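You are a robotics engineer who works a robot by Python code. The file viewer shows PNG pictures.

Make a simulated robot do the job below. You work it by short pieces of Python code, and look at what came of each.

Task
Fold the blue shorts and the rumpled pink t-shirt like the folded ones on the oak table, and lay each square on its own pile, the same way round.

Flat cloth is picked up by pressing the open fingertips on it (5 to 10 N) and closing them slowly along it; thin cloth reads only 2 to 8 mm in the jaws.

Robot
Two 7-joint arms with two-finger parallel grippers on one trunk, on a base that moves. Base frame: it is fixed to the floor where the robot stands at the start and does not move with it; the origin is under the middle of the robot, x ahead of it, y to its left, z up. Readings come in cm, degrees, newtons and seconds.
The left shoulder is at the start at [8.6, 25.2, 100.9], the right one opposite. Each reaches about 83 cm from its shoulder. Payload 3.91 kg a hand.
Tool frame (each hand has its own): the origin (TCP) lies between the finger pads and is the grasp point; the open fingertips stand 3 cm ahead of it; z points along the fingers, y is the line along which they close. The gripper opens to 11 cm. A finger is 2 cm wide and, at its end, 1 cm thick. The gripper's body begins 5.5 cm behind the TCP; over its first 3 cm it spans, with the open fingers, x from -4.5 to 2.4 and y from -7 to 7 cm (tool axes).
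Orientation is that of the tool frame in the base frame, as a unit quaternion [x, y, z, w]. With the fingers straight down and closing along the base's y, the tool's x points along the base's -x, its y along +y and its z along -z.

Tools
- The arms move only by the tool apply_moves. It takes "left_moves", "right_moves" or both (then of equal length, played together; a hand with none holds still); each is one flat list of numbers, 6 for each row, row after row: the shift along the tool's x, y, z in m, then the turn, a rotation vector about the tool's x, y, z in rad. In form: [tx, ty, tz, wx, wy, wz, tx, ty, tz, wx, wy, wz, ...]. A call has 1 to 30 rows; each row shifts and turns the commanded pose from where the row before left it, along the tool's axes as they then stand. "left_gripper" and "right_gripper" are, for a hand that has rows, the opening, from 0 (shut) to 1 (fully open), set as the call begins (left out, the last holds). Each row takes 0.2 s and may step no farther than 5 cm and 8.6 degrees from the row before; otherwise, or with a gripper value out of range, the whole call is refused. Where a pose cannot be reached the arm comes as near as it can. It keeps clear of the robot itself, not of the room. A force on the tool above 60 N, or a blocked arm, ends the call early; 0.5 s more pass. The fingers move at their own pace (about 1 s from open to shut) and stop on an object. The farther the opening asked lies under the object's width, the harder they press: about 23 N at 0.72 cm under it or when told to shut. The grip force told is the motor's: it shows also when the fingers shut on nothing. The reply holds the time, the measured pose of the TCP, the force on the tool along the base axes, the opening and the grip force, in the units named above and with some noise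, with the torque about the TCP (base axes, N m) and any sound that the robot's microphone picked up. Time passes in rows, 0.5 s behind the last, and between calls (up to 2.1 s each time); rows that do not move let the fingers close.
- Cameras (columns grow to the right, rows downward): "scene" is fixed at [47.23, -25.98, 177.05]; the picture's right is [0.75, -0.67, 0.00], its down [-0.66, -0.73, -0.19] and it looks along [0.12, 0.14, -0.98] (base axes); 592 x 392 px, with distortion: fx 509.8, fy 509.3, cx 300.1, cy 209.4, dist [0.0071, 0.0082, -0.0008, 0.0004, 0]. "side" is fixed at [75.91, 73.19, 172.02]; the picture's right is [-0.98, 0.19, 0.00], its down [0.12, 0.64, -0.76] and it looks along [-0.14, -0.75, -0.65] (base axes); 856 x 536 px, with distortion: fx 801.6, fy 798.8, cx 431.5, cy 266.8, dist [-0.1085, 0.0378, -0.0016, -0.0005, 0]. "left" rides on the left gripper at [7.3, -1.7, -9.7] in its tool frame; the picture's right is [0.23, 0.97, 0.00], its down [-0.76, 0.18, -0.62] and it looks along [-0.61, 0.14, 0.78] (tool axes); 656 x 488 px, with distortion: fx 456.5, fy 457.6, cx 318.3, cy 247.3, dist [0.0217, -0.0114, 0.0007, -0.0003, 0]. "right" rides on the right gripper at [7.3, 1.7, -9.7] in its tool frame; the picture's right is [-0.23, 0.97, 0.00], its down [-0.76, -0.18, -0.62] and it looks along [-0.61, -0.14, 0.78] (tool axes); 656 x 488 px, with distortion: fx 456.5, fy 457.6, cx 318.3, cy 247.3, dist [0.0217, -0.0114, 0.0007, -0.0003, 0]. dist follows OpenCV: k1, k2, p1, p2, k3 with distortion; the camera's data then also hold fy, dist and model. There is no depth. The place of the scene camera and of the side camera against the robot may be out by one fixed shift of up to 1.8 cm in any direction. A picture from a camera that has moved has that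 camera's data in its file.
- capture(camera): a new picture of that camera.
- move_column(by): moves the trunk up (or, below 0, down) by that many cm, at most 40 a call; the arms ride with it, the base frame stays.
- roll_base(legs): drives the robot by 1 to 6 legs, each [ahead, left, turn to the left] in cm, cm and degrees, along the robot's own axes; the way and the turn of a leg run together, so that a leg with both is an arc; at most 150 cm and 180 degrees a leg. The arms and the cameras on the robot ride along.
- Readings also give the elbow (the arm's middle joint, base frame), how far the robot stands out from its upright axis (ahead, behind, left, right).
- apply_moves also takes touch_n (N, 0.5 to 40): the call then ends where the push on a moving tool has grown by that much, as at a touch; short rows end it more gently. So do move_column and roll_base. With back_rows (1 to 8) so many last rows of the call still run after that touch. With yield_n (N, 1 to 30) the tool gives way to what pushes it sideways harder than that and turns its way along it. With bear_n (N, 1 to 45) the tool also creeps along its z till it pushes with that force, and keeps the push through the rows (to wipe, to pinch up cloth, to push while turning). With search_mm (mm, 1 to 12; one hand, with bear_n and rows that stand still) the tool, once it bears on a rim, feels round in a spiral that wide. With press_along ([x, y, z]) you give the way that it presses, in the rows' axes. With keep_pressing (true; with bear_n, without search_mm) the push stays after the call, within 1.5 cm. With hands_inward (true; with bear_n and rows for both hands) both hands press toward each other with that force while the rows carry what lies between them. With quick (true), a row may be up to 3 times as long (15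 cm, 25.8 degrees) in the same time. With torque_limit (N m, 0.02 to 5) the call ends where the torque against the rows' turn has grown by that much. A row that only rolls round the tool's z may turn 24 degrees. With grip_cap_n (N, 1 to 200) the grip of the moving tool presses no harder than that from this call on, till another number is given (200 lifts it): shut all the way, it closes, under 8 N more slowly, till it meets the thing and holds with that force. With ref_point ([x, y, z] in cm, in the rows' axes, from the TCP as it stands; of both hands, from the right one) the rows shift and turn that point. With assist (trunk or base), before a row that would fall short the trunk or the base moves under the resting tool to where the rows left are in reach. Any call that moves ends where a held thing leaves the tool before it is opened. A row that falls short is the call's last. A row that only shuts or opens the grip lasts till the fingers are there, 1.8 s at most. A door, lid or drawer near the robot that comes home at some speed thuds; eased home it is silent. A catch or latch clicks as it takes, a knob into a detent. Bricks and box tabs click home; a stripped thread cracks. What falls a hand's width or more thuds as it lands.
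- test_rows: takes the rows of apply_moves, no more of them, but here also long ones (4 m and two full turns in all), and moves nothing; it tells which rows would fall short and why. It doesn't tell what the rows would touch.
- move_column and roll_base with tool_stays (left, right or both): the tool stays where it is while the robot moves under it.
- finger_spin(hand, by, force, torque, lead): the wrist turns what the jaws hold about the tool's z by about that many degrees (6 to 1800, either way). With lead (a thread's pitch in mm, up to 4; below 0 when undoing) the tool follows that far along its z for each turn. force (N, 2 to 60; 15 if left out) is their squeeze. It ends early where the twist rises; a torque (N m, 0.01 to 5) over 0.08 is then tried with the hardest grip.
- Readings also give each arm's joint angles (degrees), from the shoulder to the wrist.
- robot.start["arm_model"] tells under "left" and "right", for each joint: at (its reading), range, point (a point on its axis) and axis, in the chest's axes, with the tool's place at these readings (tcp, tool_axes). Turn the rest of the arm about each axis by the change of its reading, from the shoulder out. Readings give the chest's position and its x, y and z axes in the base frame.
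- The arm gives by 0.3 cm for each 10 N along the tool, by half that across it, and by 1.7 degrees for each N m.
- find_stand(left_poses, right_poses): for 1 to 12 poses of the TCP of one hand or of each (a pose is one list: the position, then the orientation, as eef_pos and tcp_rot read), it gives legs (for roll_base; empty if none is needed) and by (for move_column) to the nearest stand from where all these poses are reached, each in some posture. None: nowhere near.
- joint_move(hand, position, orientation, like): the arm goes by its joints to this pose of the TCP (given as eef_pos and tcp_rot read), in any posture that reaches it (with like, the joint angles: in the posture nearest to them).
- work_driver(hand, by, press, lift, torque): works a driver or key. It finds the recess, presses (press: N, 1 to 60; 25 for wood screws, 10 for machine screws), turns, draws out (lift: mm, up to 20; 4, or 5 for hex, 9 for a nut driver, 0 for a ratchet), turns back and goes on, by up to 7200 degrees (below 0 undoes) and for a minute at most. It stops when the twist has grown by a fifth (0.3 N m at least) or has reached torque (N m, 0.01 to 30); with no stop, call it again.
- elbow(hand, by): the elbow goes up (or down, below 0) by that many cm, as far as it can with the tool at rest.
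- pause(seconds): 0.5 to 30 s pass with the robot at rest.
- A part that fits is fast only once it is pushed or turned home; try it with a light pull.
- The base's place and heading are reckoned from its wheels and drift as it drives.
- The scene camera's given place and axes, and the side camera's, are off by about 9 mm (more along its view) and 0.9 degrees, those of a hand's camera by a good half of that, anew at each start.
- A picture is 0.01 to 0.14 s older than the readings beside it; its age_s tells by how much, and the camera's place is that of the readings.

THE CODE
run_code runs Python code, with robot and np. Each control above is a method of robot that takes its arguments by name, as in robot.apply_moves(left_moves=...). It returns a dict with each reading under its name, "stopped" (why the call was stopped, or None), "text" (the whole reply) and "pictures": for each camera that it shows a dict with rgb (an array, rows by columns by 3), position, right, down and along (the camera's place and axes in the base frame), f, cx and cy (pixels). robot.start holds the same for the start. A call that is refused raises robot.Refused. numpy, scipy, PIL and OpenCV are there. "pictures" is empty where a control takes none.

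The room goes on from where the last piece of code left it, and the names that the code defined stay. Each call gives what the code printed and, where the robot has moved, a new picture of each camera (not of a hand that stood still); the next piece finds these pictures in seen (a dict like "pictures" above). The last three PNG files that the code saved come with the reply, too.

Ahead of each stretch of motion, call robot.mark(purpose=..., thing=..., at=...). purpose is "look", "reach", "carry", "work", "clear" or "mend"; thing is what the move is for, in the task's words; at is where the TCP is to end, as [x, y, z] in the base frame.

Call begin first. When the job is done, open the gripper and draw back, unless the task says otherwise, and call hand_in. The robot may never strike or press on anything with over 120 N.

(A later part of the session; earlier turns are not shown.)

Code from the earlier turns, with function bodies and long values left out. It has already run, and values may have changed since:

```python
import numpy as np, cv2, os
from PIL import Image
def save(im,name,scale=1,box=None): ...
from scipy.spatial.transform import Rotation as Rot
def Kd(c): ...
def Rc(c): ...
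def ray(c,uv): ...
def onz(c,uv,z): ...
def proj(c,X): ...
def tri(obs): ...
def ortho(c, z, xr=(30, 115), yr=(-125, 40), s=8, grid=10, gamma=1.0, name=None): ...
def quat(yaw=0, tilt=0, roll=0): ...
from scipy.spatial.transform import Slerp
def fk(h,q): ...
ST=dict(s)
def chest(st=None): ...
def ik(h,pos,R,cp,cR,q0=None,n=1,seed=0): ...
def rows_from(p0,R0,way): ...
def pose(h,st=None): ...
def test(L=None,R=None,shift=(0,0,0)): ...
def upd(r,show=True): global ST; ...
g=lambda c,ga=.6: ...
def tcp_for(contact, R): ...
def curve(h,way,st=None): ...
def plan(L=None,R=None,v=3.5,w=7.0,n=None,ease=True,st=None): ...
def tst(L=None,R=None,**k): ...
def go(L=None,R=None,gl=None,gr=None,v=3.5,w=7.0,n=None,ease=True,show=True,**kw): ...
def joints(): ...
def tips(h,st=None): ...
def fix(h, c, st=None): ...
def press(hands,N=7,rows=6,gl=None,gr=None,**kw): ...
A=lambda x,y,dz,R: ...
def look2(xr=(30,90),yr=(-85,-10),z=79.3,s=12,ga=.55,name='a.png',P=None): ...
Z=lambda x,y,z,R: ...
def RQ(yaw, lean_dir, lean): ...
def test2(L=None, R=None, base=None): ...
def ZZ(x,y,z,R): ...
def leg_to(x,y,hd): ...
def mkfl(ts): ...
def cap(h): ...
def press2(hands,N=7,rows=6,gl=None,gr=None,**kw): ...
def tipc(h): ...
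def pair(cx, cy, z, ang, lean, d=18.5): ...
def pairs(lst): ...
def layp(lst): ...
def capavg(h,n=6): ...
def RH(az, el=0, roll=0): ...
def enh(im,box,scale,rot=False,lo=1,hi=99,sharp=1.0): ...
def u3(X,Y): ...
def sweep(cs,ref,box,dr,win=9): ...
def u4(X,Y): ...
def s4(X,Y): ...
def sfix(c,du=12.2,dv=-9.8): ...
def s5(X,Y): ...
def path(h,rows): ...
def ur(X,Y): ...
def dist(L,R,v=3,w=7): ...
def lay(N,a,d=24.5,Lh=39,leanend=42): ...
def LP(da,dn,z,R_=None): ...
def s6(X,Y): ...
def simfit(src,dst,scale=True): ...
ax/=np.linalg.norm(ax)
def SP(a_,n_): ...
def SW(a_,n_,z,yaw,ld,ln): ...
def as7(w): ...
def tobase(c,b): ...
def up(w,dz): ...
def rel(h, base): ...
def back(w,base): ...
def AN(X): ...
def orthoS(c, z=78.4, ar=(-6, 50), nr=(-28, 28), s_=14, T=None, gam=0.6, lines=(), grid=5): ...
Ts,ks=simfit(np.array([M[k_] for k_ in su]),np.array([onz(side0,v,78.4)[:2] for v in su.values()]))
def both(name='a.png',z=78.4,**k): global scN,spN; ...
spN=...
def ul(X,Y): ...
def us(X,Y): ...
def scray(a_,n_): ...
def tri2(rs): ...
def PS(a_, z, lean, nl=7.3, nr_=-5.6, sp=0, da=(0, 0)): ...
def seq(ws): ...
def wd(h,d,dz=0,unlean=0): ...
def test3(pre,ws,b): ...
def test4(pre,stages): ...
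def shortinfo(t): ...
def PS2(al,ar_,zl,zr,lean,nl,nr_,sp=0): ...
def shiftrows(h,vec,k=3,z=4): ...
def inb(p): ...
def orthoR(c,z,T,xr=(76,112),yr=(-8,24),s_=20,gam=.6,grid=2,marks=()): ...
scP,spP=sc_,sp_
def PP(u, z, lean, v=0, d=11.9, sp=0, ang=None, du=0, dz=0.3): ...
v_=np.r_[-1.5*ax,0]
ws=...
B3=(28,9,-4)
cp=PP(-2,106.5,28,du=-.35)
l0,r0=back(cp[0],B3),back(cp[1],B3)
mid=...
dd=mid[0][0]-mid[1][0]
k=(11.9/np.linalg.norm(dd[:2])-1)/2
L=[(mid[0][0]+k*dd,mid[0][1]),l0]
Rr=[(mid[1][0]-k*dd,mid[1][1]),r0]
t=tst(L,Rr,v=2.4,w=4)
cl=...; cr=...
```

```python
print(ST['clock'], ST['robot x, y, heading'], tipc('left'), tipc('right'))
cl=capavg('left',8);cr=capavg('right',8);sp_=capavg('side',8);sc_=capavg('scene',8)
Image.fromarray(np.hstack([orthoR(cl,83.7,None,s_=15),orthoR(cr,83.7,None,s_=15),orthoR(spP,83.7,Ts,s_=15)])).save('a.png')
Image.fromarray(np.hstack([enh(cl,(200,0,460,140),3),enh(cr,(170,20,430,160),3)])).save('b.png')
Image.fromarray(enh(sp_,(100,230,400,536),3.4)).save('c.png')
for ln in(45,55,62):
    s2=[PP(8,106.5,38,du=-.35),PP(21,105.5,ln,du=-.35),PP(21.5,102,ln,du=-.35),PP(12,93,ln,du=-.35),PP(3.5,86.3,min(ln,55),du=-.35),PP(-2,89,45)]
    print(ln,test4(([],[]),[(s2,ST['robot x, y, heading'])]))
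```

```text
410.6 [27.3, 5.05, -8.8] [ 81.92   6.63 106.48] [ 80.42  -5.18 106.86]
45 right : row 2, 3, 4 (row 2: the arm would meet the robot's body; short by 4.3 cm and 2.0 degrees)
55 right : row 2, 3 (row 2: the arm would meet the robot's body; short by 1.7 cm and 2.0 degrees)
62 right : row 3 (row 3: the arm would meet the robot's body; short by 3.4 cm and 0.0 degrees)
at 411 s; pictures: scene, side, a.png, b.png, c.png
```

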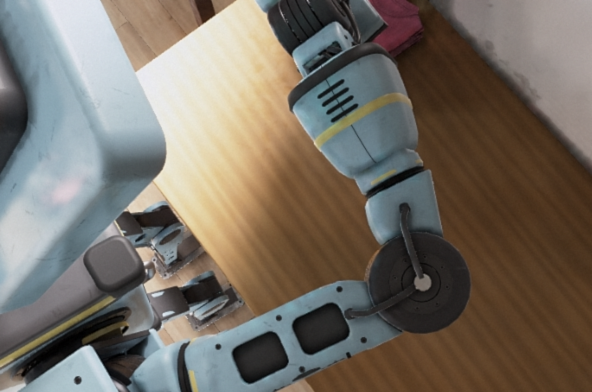

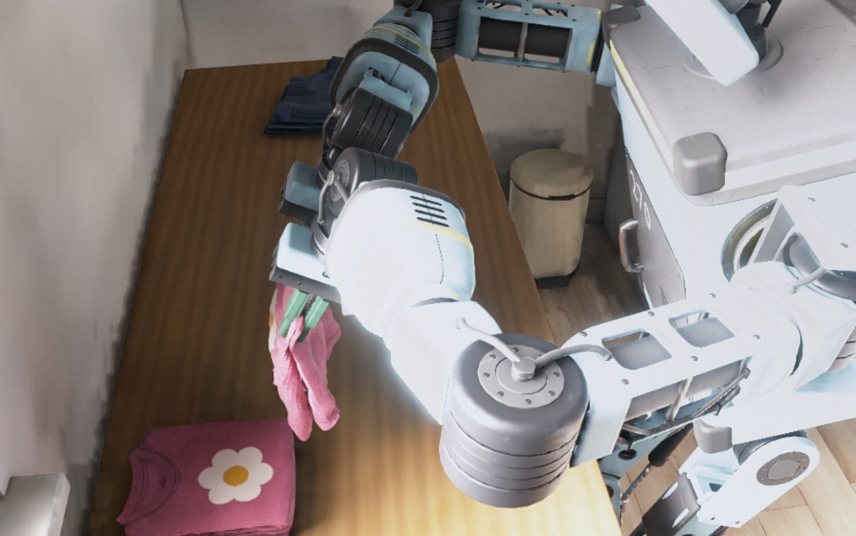

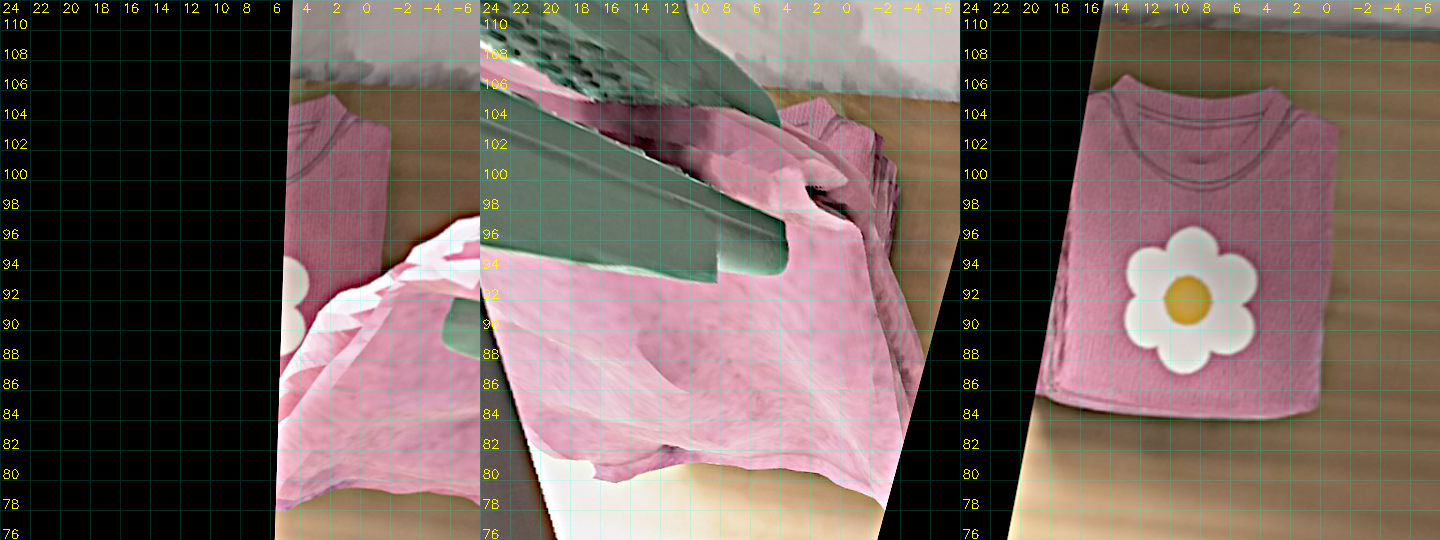

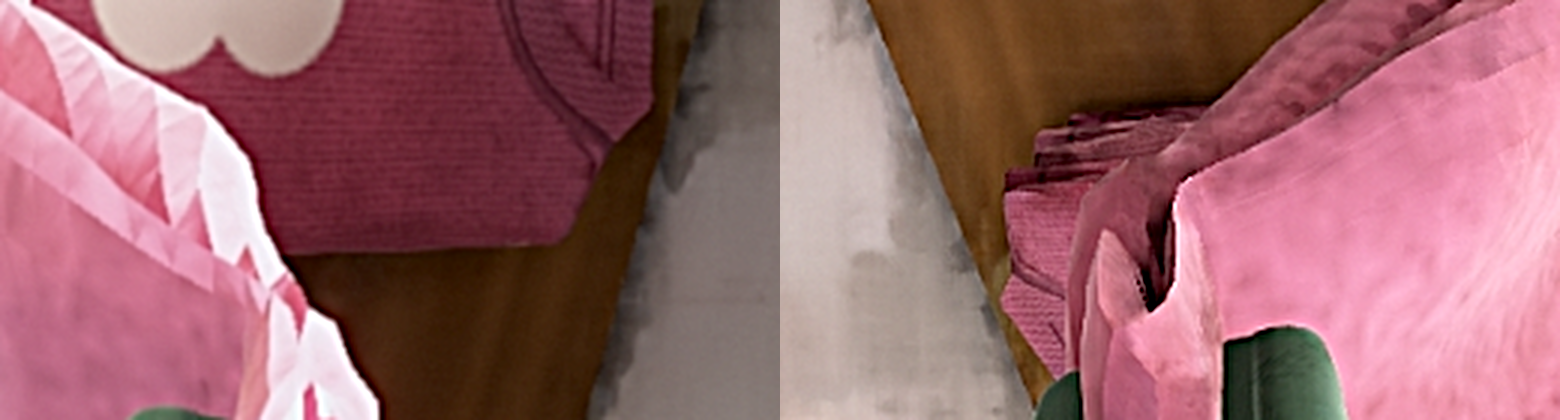

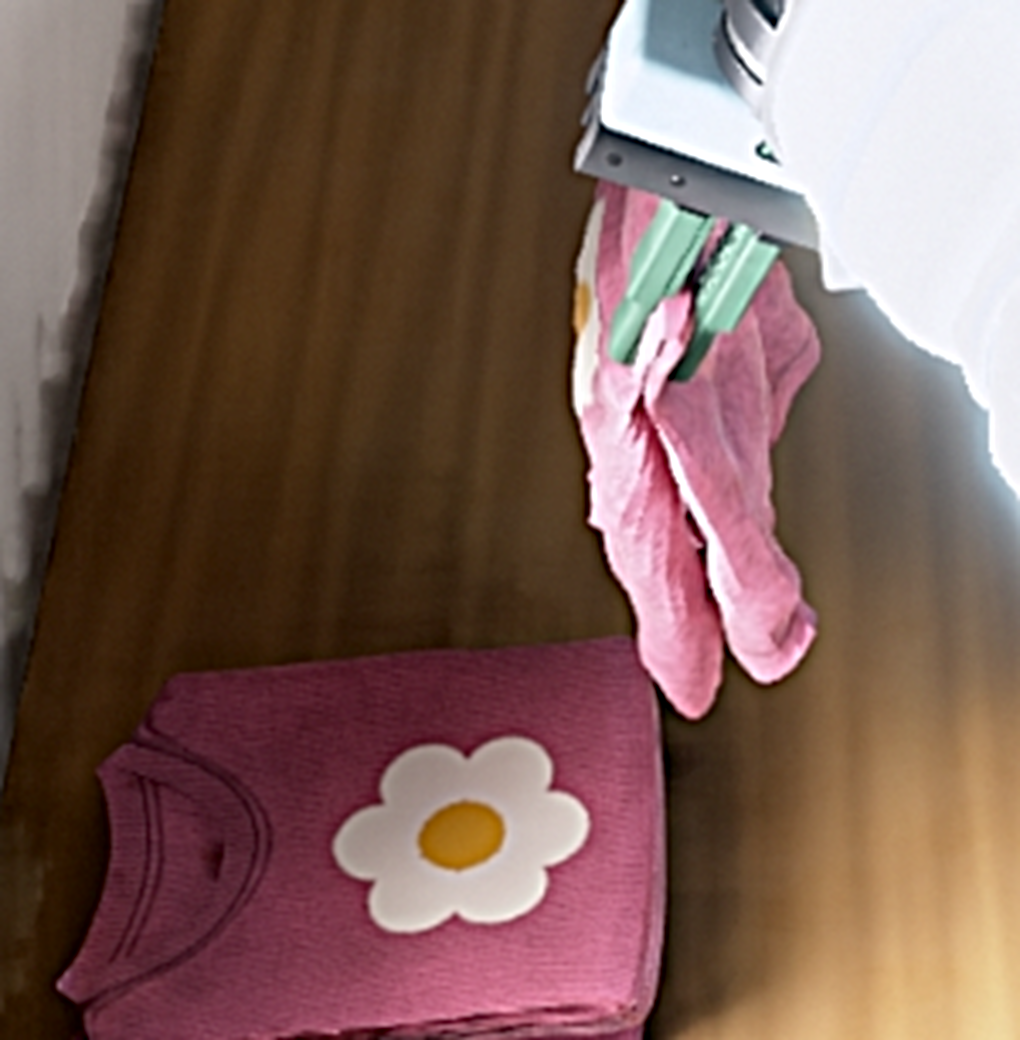

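```python
print('collar tip',tri([(cl,(200+654/3,0+104/3)),(cr,(170+(1002-780)/3,20+302/3))]))
print('shoulder',tri([(cl,(200+563/3,242/3)),(cr,(170+(1004-780)/3,20+194/3))]))
Image.fromarray(enh(cr,(120,250,230,350),9,sharp=.6)).save('b.png')
b0=ST['robot x, y, heading']
for b3 in[b0,(27.3,5,-3),(27.3,5,0),(28,3,2)]:
  for ln,sp in((55,0),(55,8),(65,0),(65,8),(72,5)):
    s2=[PP(8,106.5,40,du=-.35,v=-.5),PP(22,104,ln,du=-.35,sp=sp,v=-.5),PP(20.3,100.3,ln,du=-.35,sp=sp,v=-.5),PP(12,92.5,ln-4,du=-.35,sp=sp/2,v=-.5),PP(3.5,86.3,50,du=-.35,v=-.5),PP(-2,89,45)]
    print(b3,ln,sp,test4(([],[]),[(s2,b3)]))
```

```text
collar tip (array([106.5 ,   1.53,  82.76]), [0.13610414252166217, 0.13610414252165567])
shoulder (array([103.52,  -2.17,  83.5 ]), [0.08087347733956972, 0.08087347733956393])
[27.3, 5.05, -8.8] 55 0 right : row 2, 3 (row 2: the arm would meet the robot's body; short by 2.6 cm and 3.0 degrees)
[27.3, 5.05, -8.8] 55 8 right : row 2 (row 2: the arm is stretched; short by 0.7 cm and 1.0 degrees)
[27.3, 5.05, -8.8] 65 0 right : row 2 (row 2: the arm would meet the robot's body; short by 0.7 cm and 1.0 degrees)
[27.3, 5.05, -8.8] 65 8 every row is in reach
[27.3, 5.05, -8.8] 72 5 every row is in reach
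(27.3, 5, -3) 55 0 every row is in reach
(27.3, 5, -3) 55 8 every row is in reach
(27.3, 5, -3) 65 0 every row is in reach
(27.3, 5, -3) 65 8 every row is in reach
(27.3, 5, -3) 72 5 every row is in reach
(27.3, 5, 0) 55 0 every row is in reach
(27.3, 5, 0) 55 8 every row is in reach
(27.3, 5, 0) 65 0 every row is in reach
(27.3, 5, 0) 65 8 every row is in reach
(27.3, 5, 0) 72 5 every row is in reach
(28, 3, 2) 55 0 every row is in reach
(28, 3, 2) 55 8 every row is in reach
(28, 3, 2) 65 0 every row is in reach
(28, 3, 2) 65 8 every row is in reach
(28, 3, 2) 72 5 every row is in reach
at 411 s; pictures: scene, side, b.png
```

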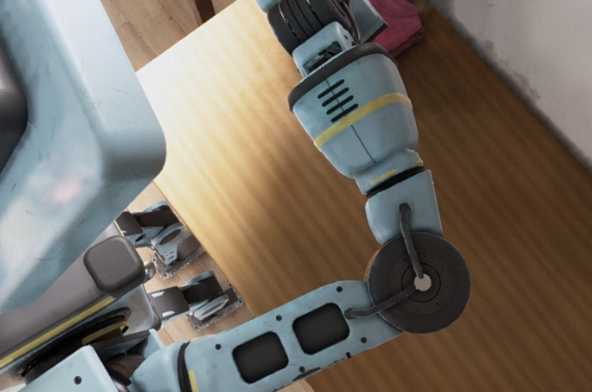

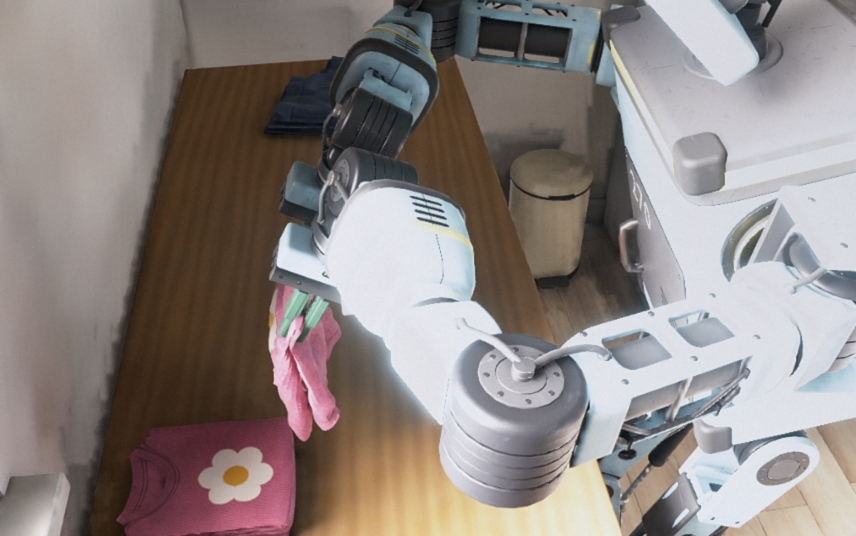

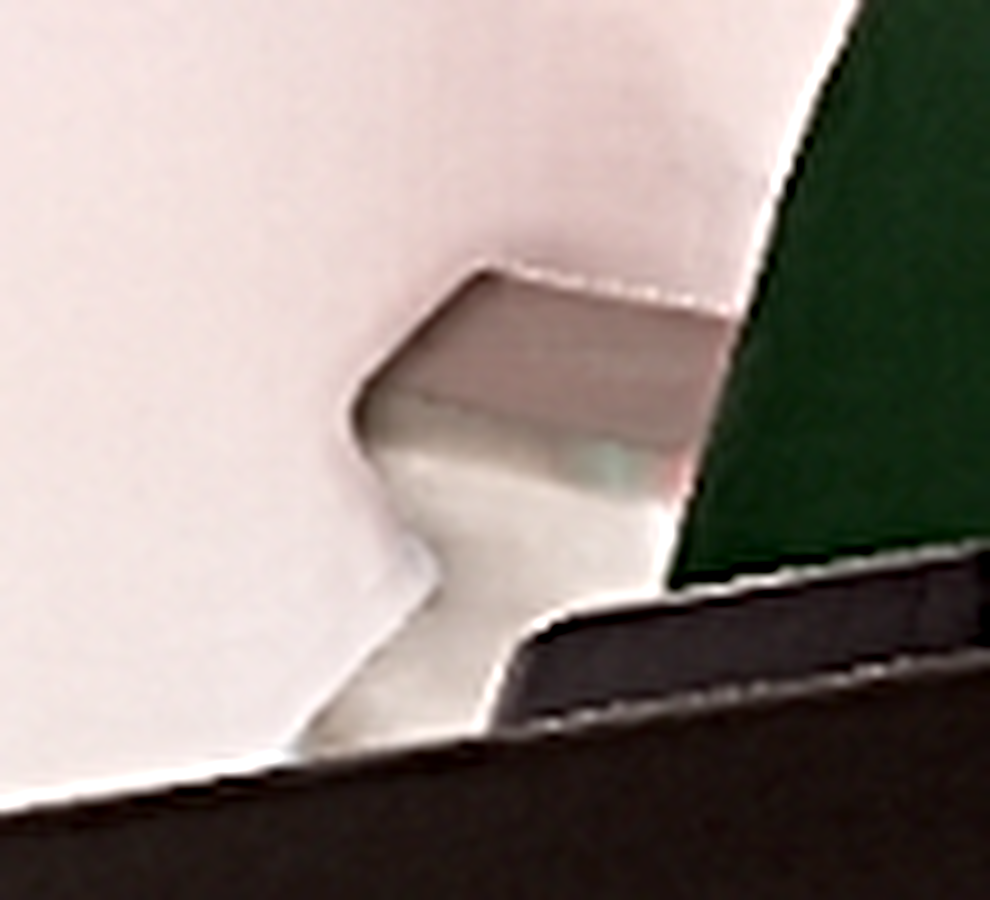

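```python
PF=np.array([84.3,8.15])
pc=np.array([[106.5,1.53,82.8],[103.52,-2.17,83.5]]);uo=np.array([[100+175/6,400+343/6],[100+300/6,400+176/6]])
off=(uo-proj(sp_,pc)).mean(0);print('side offset',uo-proj(sp_,pc))
spF=sfix(sp_,*off)
print('sill top back corner',tri([(cr,(159.4,295.8)),(spF,(10.5,477))]))
X,_=tri([(cr,(159.4,295.8)),(spF,(10.5,477))]);print('sill front corner',onz(spF,(61,472.5),X[2]))
B4=(27.2,3.8,0.0)
ok=True
for ln in(50,56):
    s2=[PP(8,106.5,40,du=-.35),PP(22,104,ln,du=-.35),PP(20.3,100.3,ln,du=-.35),PP(12,92.5,ln-2,du=-.35),PP(3.5,86.3,50,du=-.35),PP(-2,89,45)]
    t=test4(([],[]),[(s2,B4)]);print(ln,t)
print(leg_to(*B4),rel('left',B4)[0],rel('right',B4)[0])
if 'short' not in t:
    r=upd(robot.roll_base(legs=[leg_to(*B4)]));print(ST['robot x, y, heading'],tipc('left'),tipc('right'))
    cl=capavg('left',6);cr=capavg('right',6)
    Image.fromarray(np.hstack([orthoR(cl,83.5,None,s_=20),orthoR(cr,83.5,None,s_=20)])).save('a.png')
```

```text
side offset [[15.16 -0.23]
 [13.21 -0.92]]
sill top back corner (array([114.83,  13.83,  97.44]), [0.16667899538946077, 0.16667899538947])
sill front corner [108.95  14.27  97.44]
50 every row is in reach
56 every row is in reach
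[-0.0038102340347606523, -1.255221234889367, 8.8] [ 79.52  13.7  109.12] [ 79.83   1.81 109.5 ]
t 411.7 L [79.48, 13.54, 109.1] F[0.6, -0.4, -0.9] gap 0.78 g 22.1 | R [79.78, 1.6, 109.5] F[-0.6, -0.7, -1.1] gap 0.78 g 22.9 | stopped: None
    ['stops so far: 2']
[27.34, 3.45, 0.0] [ 80.9   13.56 106.46] [ 81.2    1.6  106.86]
at 413 s; pictures: scene, right, left, side, a.png
```

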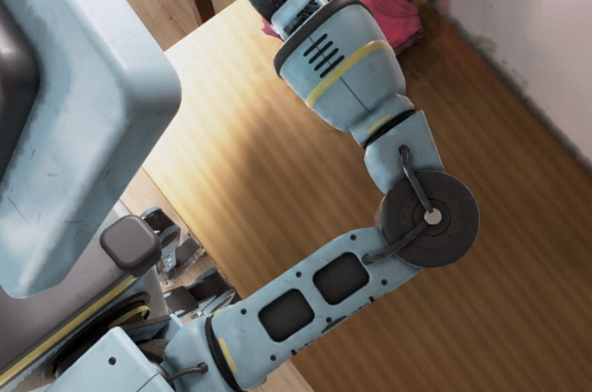

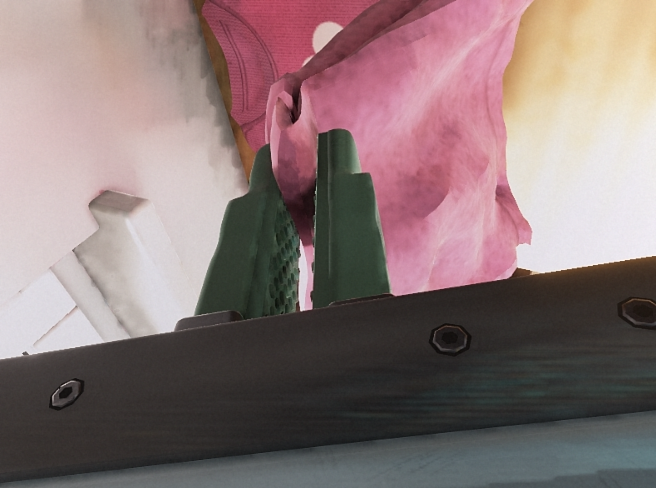

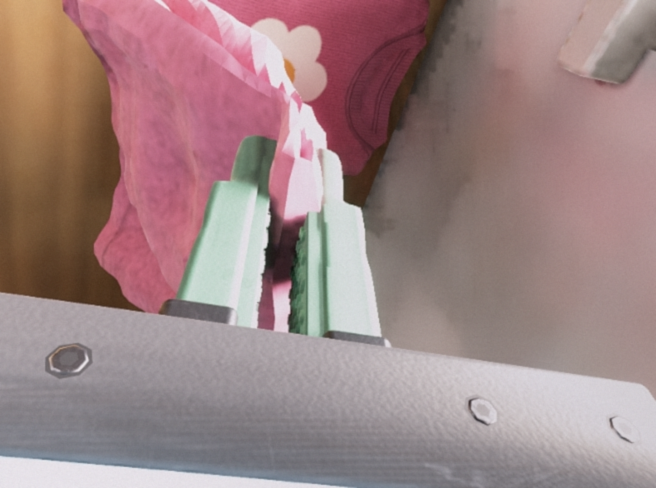

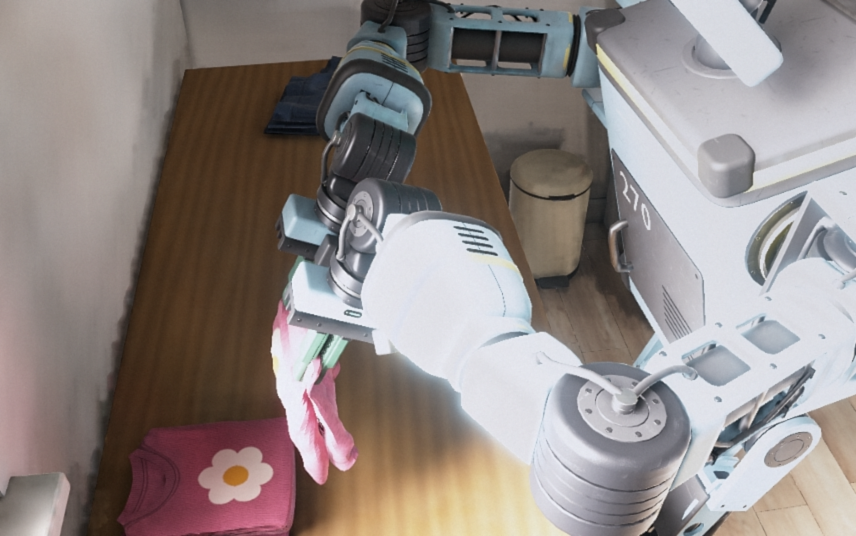

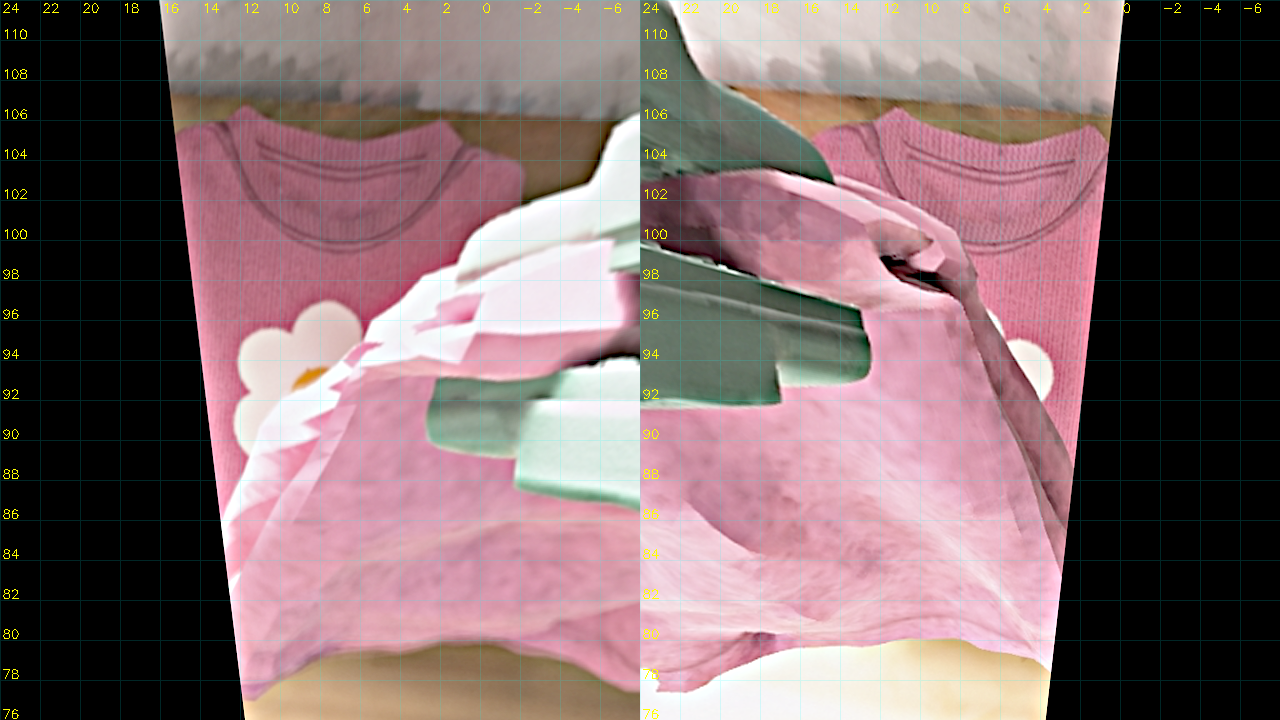

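```python
sp_=capavg('side',8);spF=sfix(sp_,*off)
Image.fromarray(np.hstack([enh(cl,(540,0,656,110),7,sharp=.6),enh(cr,(70,160,186,270),7,sharp=.6)])).save('b.png')
print('back top',tri([(cr,(88.5,205)),(spF,(10.5,477))]),tri([(cr,(88.5,205)),(cl,(624,81))]))
print('front top',tri([(cr,(131,211)),(spF,(61,472.5))]),tri([(cr,(131,211)),(cl,(588,76))]))
print('front bottom',tri([(cr,(150,199)),(spF,(70.5,486))]),tri([(cr,(150,199)),(cl,(559,63))]))
Image.fromarray(enh(sp_,(230,260,400,500),4.5)).save('c.png')
# hem's corners seen by both hand cameras / side camera
print('hem left corner',tri([(cr,(530,240)),(spF,(356,455))]),tri([(cl,(66,8)),(spF,(347,469))]))
o=np.array(spF['position'],float)
for u in[(321,483),(346,470),(357,455)]:
    d=ray(spF,u)[0];print(u,[(o+d*(y-o[1])/d[1]).round(1).tolist() for y in(13,15,16.5)])
```

```text
back top (array([114.82,  13.83,  97.44]), [0.16206864870627583, 0.1620686487062535]) (array([115.76,  14.12,  97.2 ]), [0.05476140818338068, 0.05476140818338326])
front top (array([109.15,  13.98,  97.16]), [0.08440254873391266, 0.08440254873389225]) (array([110.08,  14.33,  97.1 ]), [0.32865810142745555, 0.32865810142743895])
front bottom (array([108.86,  14.19,  94.89]), [0.21791715415789442, 0.21791715415789867]) (array([109.64,  14.38,  94.85]), [0.19403102317836804, 0.19403102317836055])
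hem left corner (array([75.98, 14.49, 93.47]), [0.2916375294831001, 0.29163752948307314]) (array([76.86, 12.72, 88.4 ]), [0.16049872594766362, 0.16049872594768275])
(321, 483) [[80.5, 13.0, 86.7], [80.3, 15.0, 89.5], [80.2, 16.5, 91.7]]
(346, 470) [[77.1, 13.0, 88.7], [77.1, 15.0, 91.4], [77.1, 16.5, 93.5]]
(357, 455) [[75.6, 13.0, 91.4], [75.6, 15.0, 94.1], [75.6, 16.5, 96.1]]
at 413 s; pictures: b.png, c.png
```

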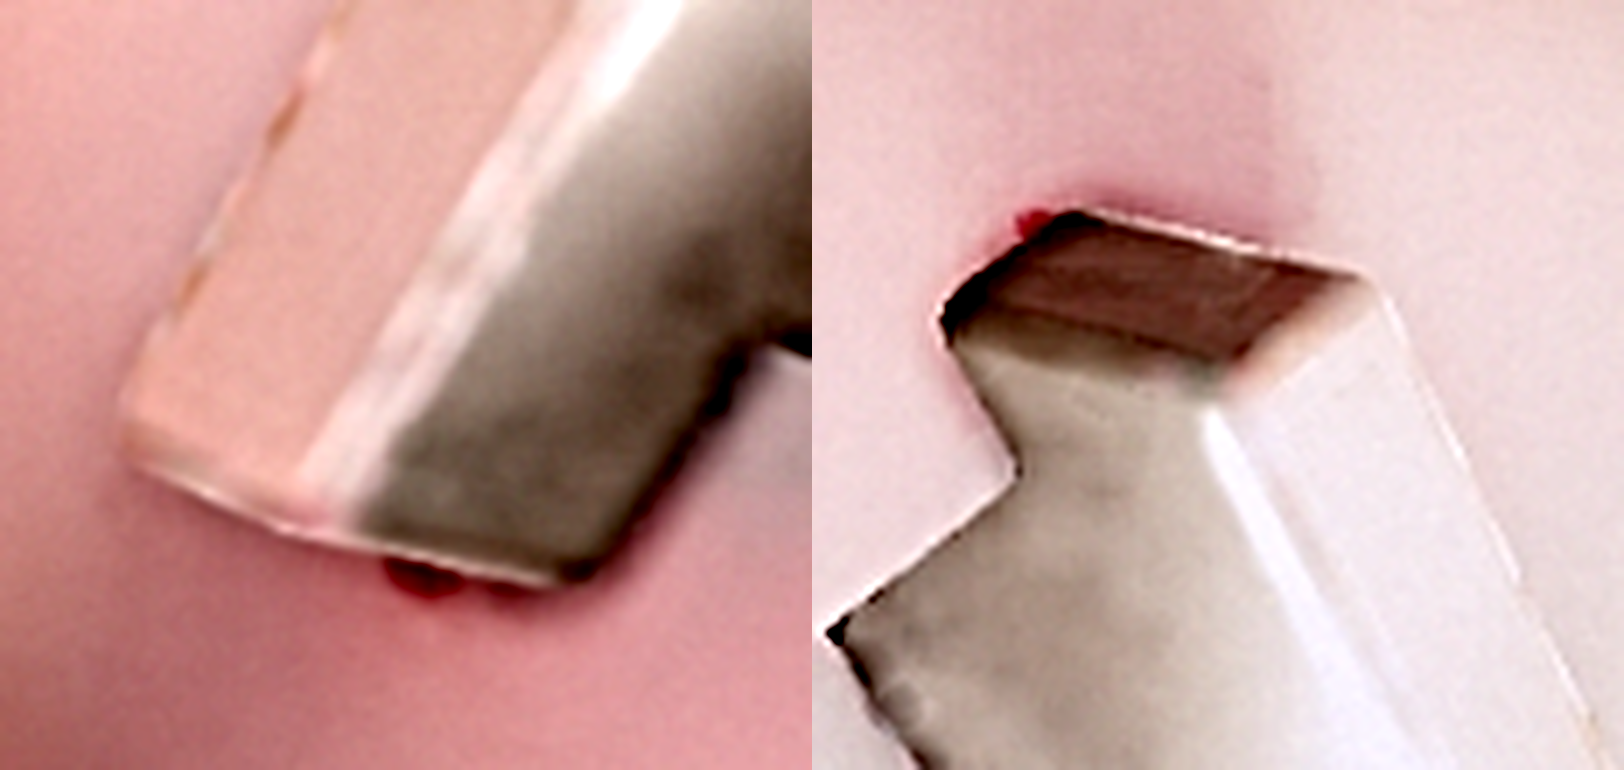

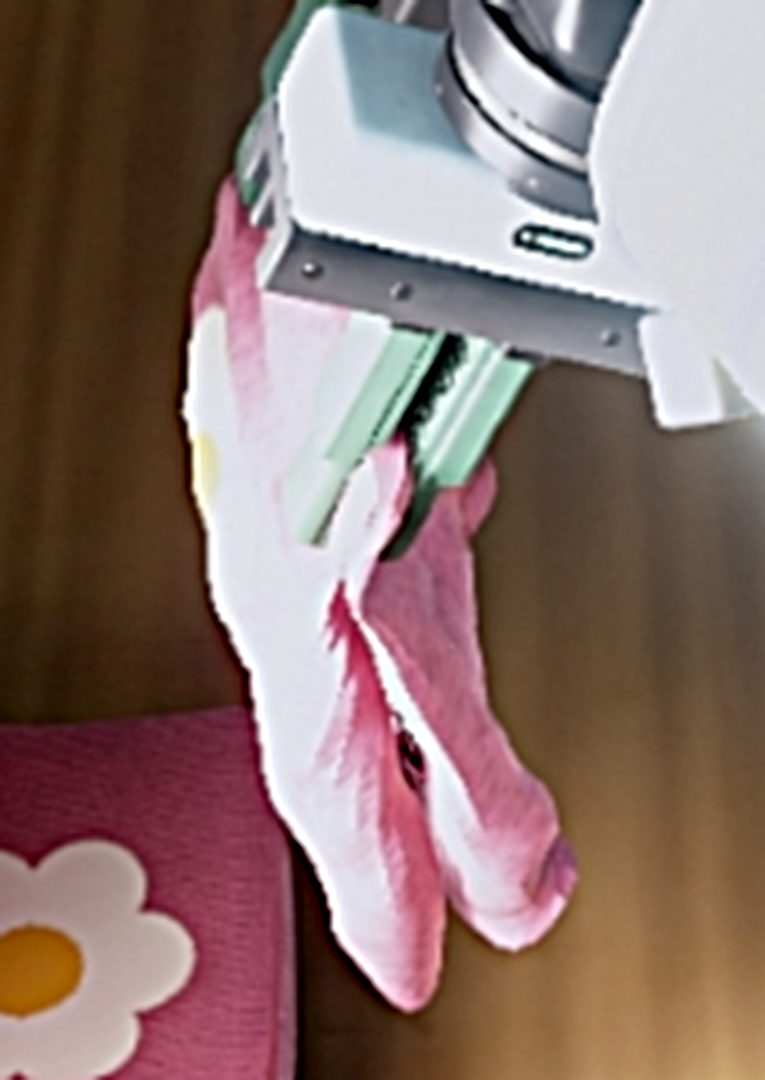

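```python
def PQ(u,z,lean,v=0,ang=None): return PP(u,z,lean,v=v,du=-.35,ang=ang)
for u,ln in((25,66),(25,72),(24,60),(24,66),(23,60)):
    print(u,ln,test4(([],[]),[([PQ(9,106.3,42),PQ(u,104.5,ln,-.6),PQ(u,98,ln,-.6),PQ(u-7,97,ln-4)],ST['robot x, y, heading'])]))
ws=[PQ(9,106.3,42,-.3,ang=-2.5),PQ(23.5,104.5,64,-.6)]
L,Rr=seq(ws);t=tst(L,Rr,v=2.2,w=4);print(t)
if 'short' not in t:
    go(L,Rr,v=2.2,w=4)
    sp_=capavg('side',6);cl=capavg('left',3);cr=capavg('right',3)
    Image.fromarray(enh(sp_,(0,290,310,536),4)).save('c.png')
    Image.fromarray(np.hstack([enh(cl,(0,0,656,488),1.2),enh(cr,(0,0,656,488),1.2)])).save('b.png')
```

```text
25 66 right : row 3 (row 3: the arm is stretched; short by 0.8 cm and 0.0 degrees)
25 72 every row is in reach
24 60 every row is in reach
24 66 every row is in reach
23 60 every row is in reach
14 rows: every row is in reach
t 416.0 L [105.19, 12.03, 105.83] F[0.0, -0.6, -1.1] gap 0.78 g 22.3 | R [104.77, 0.17, 106.16] F[-1.2, -1.7, -2.7] gap 0.78 g 22.5 | stopped: None
    ["left joints allow a turn about the tool's z of: [180.0, -250.0]", "right joints allow a turn about the tool's z of: [220.0, -180.0]", 'stops so far: 2']
at 417 s; pictures: scene, right, left, side, c.png, b.png
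```

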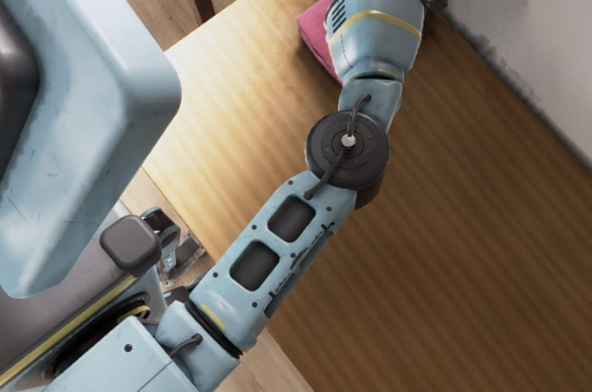

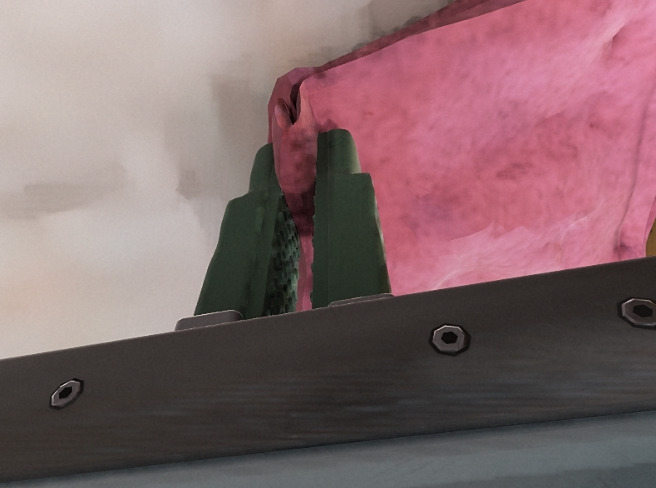

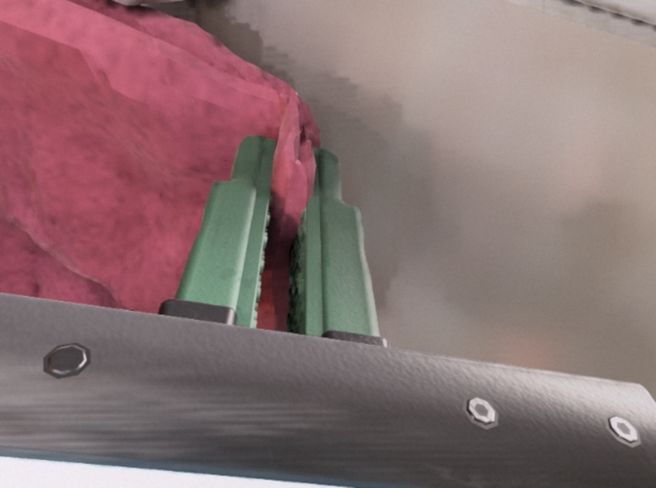

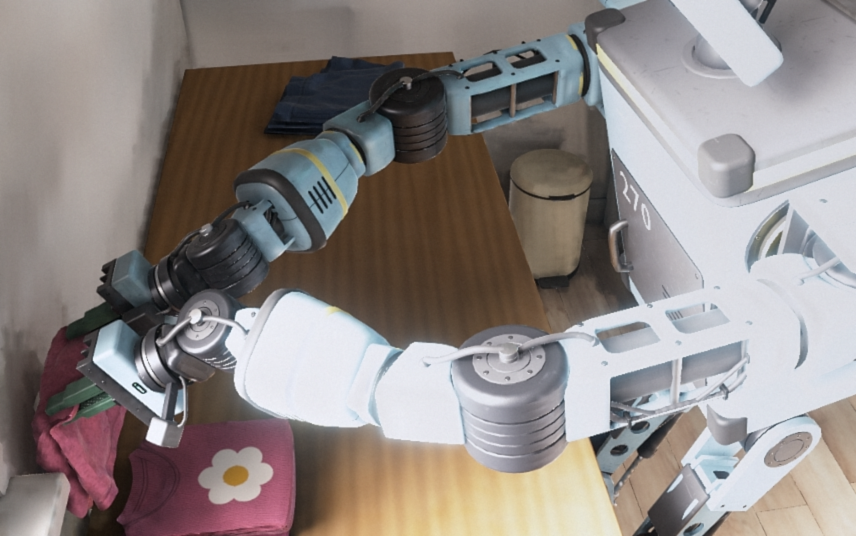

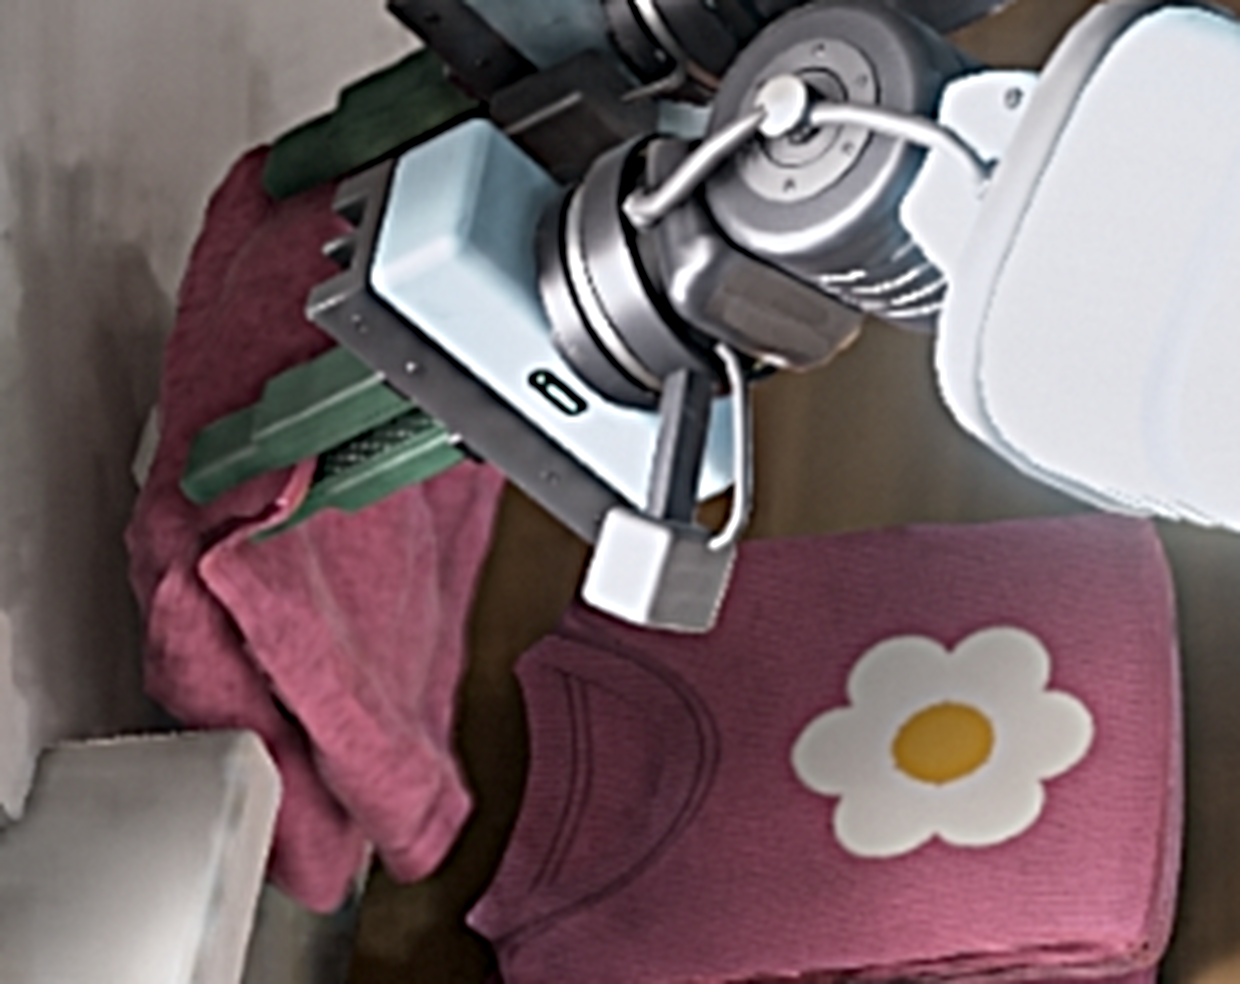

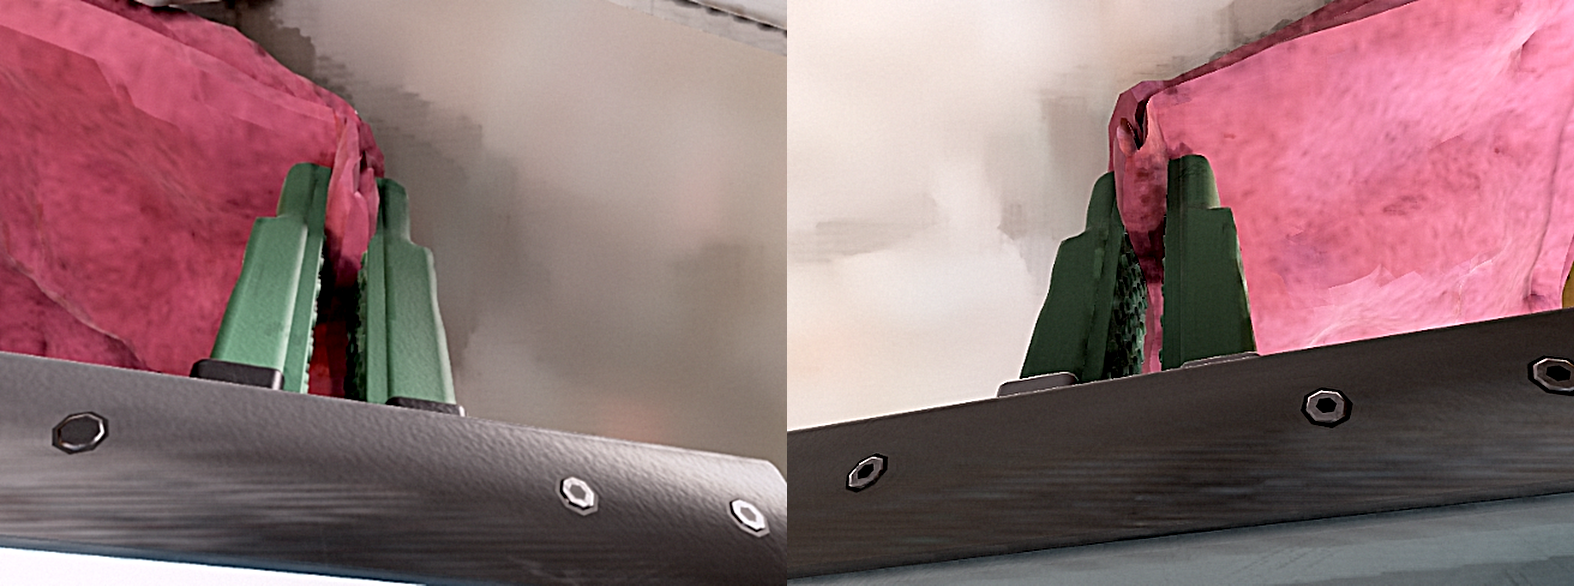

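```python
spF=sfix(sp_,*off);o=np.array(spF['position'],float)
print(tipc('left'),tipc('right'),proj(spF,np.array([tipc('left'),tipc('right')])))
for nm,u in[('hem corner',(104,510)),('hem bulge',(117.5,490)),('hem mid',(116,462)),('hem right',(125,412)),('shoulder',(82,517))]:
    d=ray(spF,u)[0];print(nm,[(o+d*(z-o[2])/d[2]).round(1).tolist() for z in(86,87.5,89,90.5)])
for nm,u in[('hem R cam',(646,256)),('hem R cam2',(655,215))]:
    print(nm,[onz(cr,u,z).round(1).tolist() for z in(87,88.5,90)])
Image.fromarray(enh(cl,(60,0,300,90),6,sharp=.6)).save('b.png')
```

```text
[107.88  11.84 104.51] [107.46  -0.01 104.84] [[ 53.74 414.94]
 [ 73.27 336.69]]
hem corner [[107.7, 12.0, 86.0], [107.1, 13.1, 87.5], [106.5, 14.1, 89.0], [106.0, 15.2, 90.5]]
hem bulge [[106.3, 9.2, 86.0], [105.7, 10.3, 87.5], [105.2, 11.4, 89.0], [104.7, 12.6, 90.5]]
hem mid [[106.9, 4.7, 86.0], [106.4, 5.9, 87.5], [105.9, 7.1, 89.0], [105.3, 8.3, 90.5]]
hem right [[106.6, -3.8, 86.0], [106.1, -2.5, 87.5], [105.6, -1.2, 89.0], [105.0, 0.2, 90.5]]
shoulder [[110.3, 12.6, 86.0], [109.7, 13.7, 87.5], [109.1, 14.7, 89.0], [108.5, 15.8, 90.5]]
hem R cam [[107.9, 13.7, 87.0], [106.9, 12.3, 88.5], [106.0, 11.0, 90.0]]
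hem R cam2 [[107.8, 10.8, 87.0], [106.9, 9.7, 88.5], [106.0, 8.5, 90.0]]
at 417 s; pictures: b.png
```

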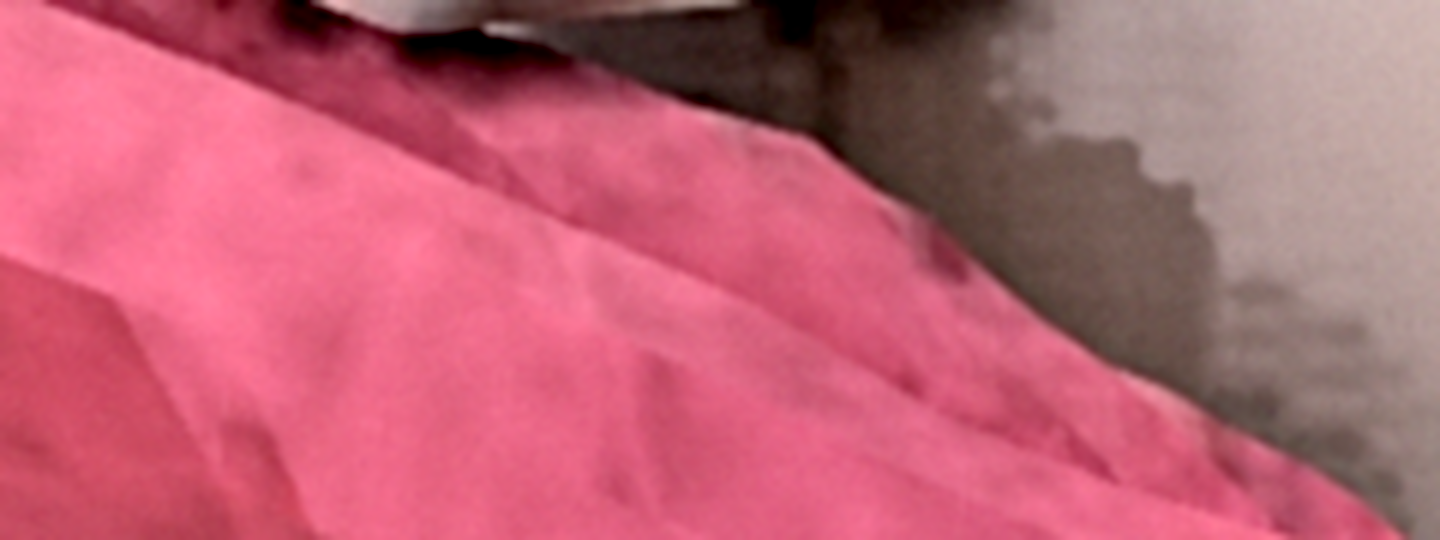

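```python
ws=[PQ(23.2,100.5,64,-.6),PQ(22.2,98.3,64,-.55),PQ(18.5,97.2,62,-.3),PQ(14,94.4,59,-.1)]
L,Rr=seq(ws);t=tst(L,Rr,v=1.4,w=3);print(t)
if 'short' not in t:
    go(L,Rr,v=1.4,w=3)
    sp_=capavg('side',6);cl=capavg('left',3);cr=capavg('right',3)
    Image.fromarray(enh(sp_,(20,300,330,536),4)).save('c.png')
    Image.fromarray(np.hstack([enh(cl,(0,0,656,488),1.2),enh(cr,(0,0,656,488),1.2)])).save('b.png')
```

```text
14 rows: every row is in reach
t 420.5 L [95.94, 13.13, 95.88] F[0.0, -0.9, -1.0] gap 0.78 g 22.6 | R [95.48, 1.26, 96.21] F[-0.8, -1.7, -2.2] gap 0.78 g 22.4 | stopped: None
    ["left joints allow a turn about the tool's z of: [210.0, -250.0]", "right joints allow a turn about the tool's z of: [220.0, -200.0]", 'stops so far: 2']
at 421 s; pictures: scene, right, left, side, c.png, b.png
```

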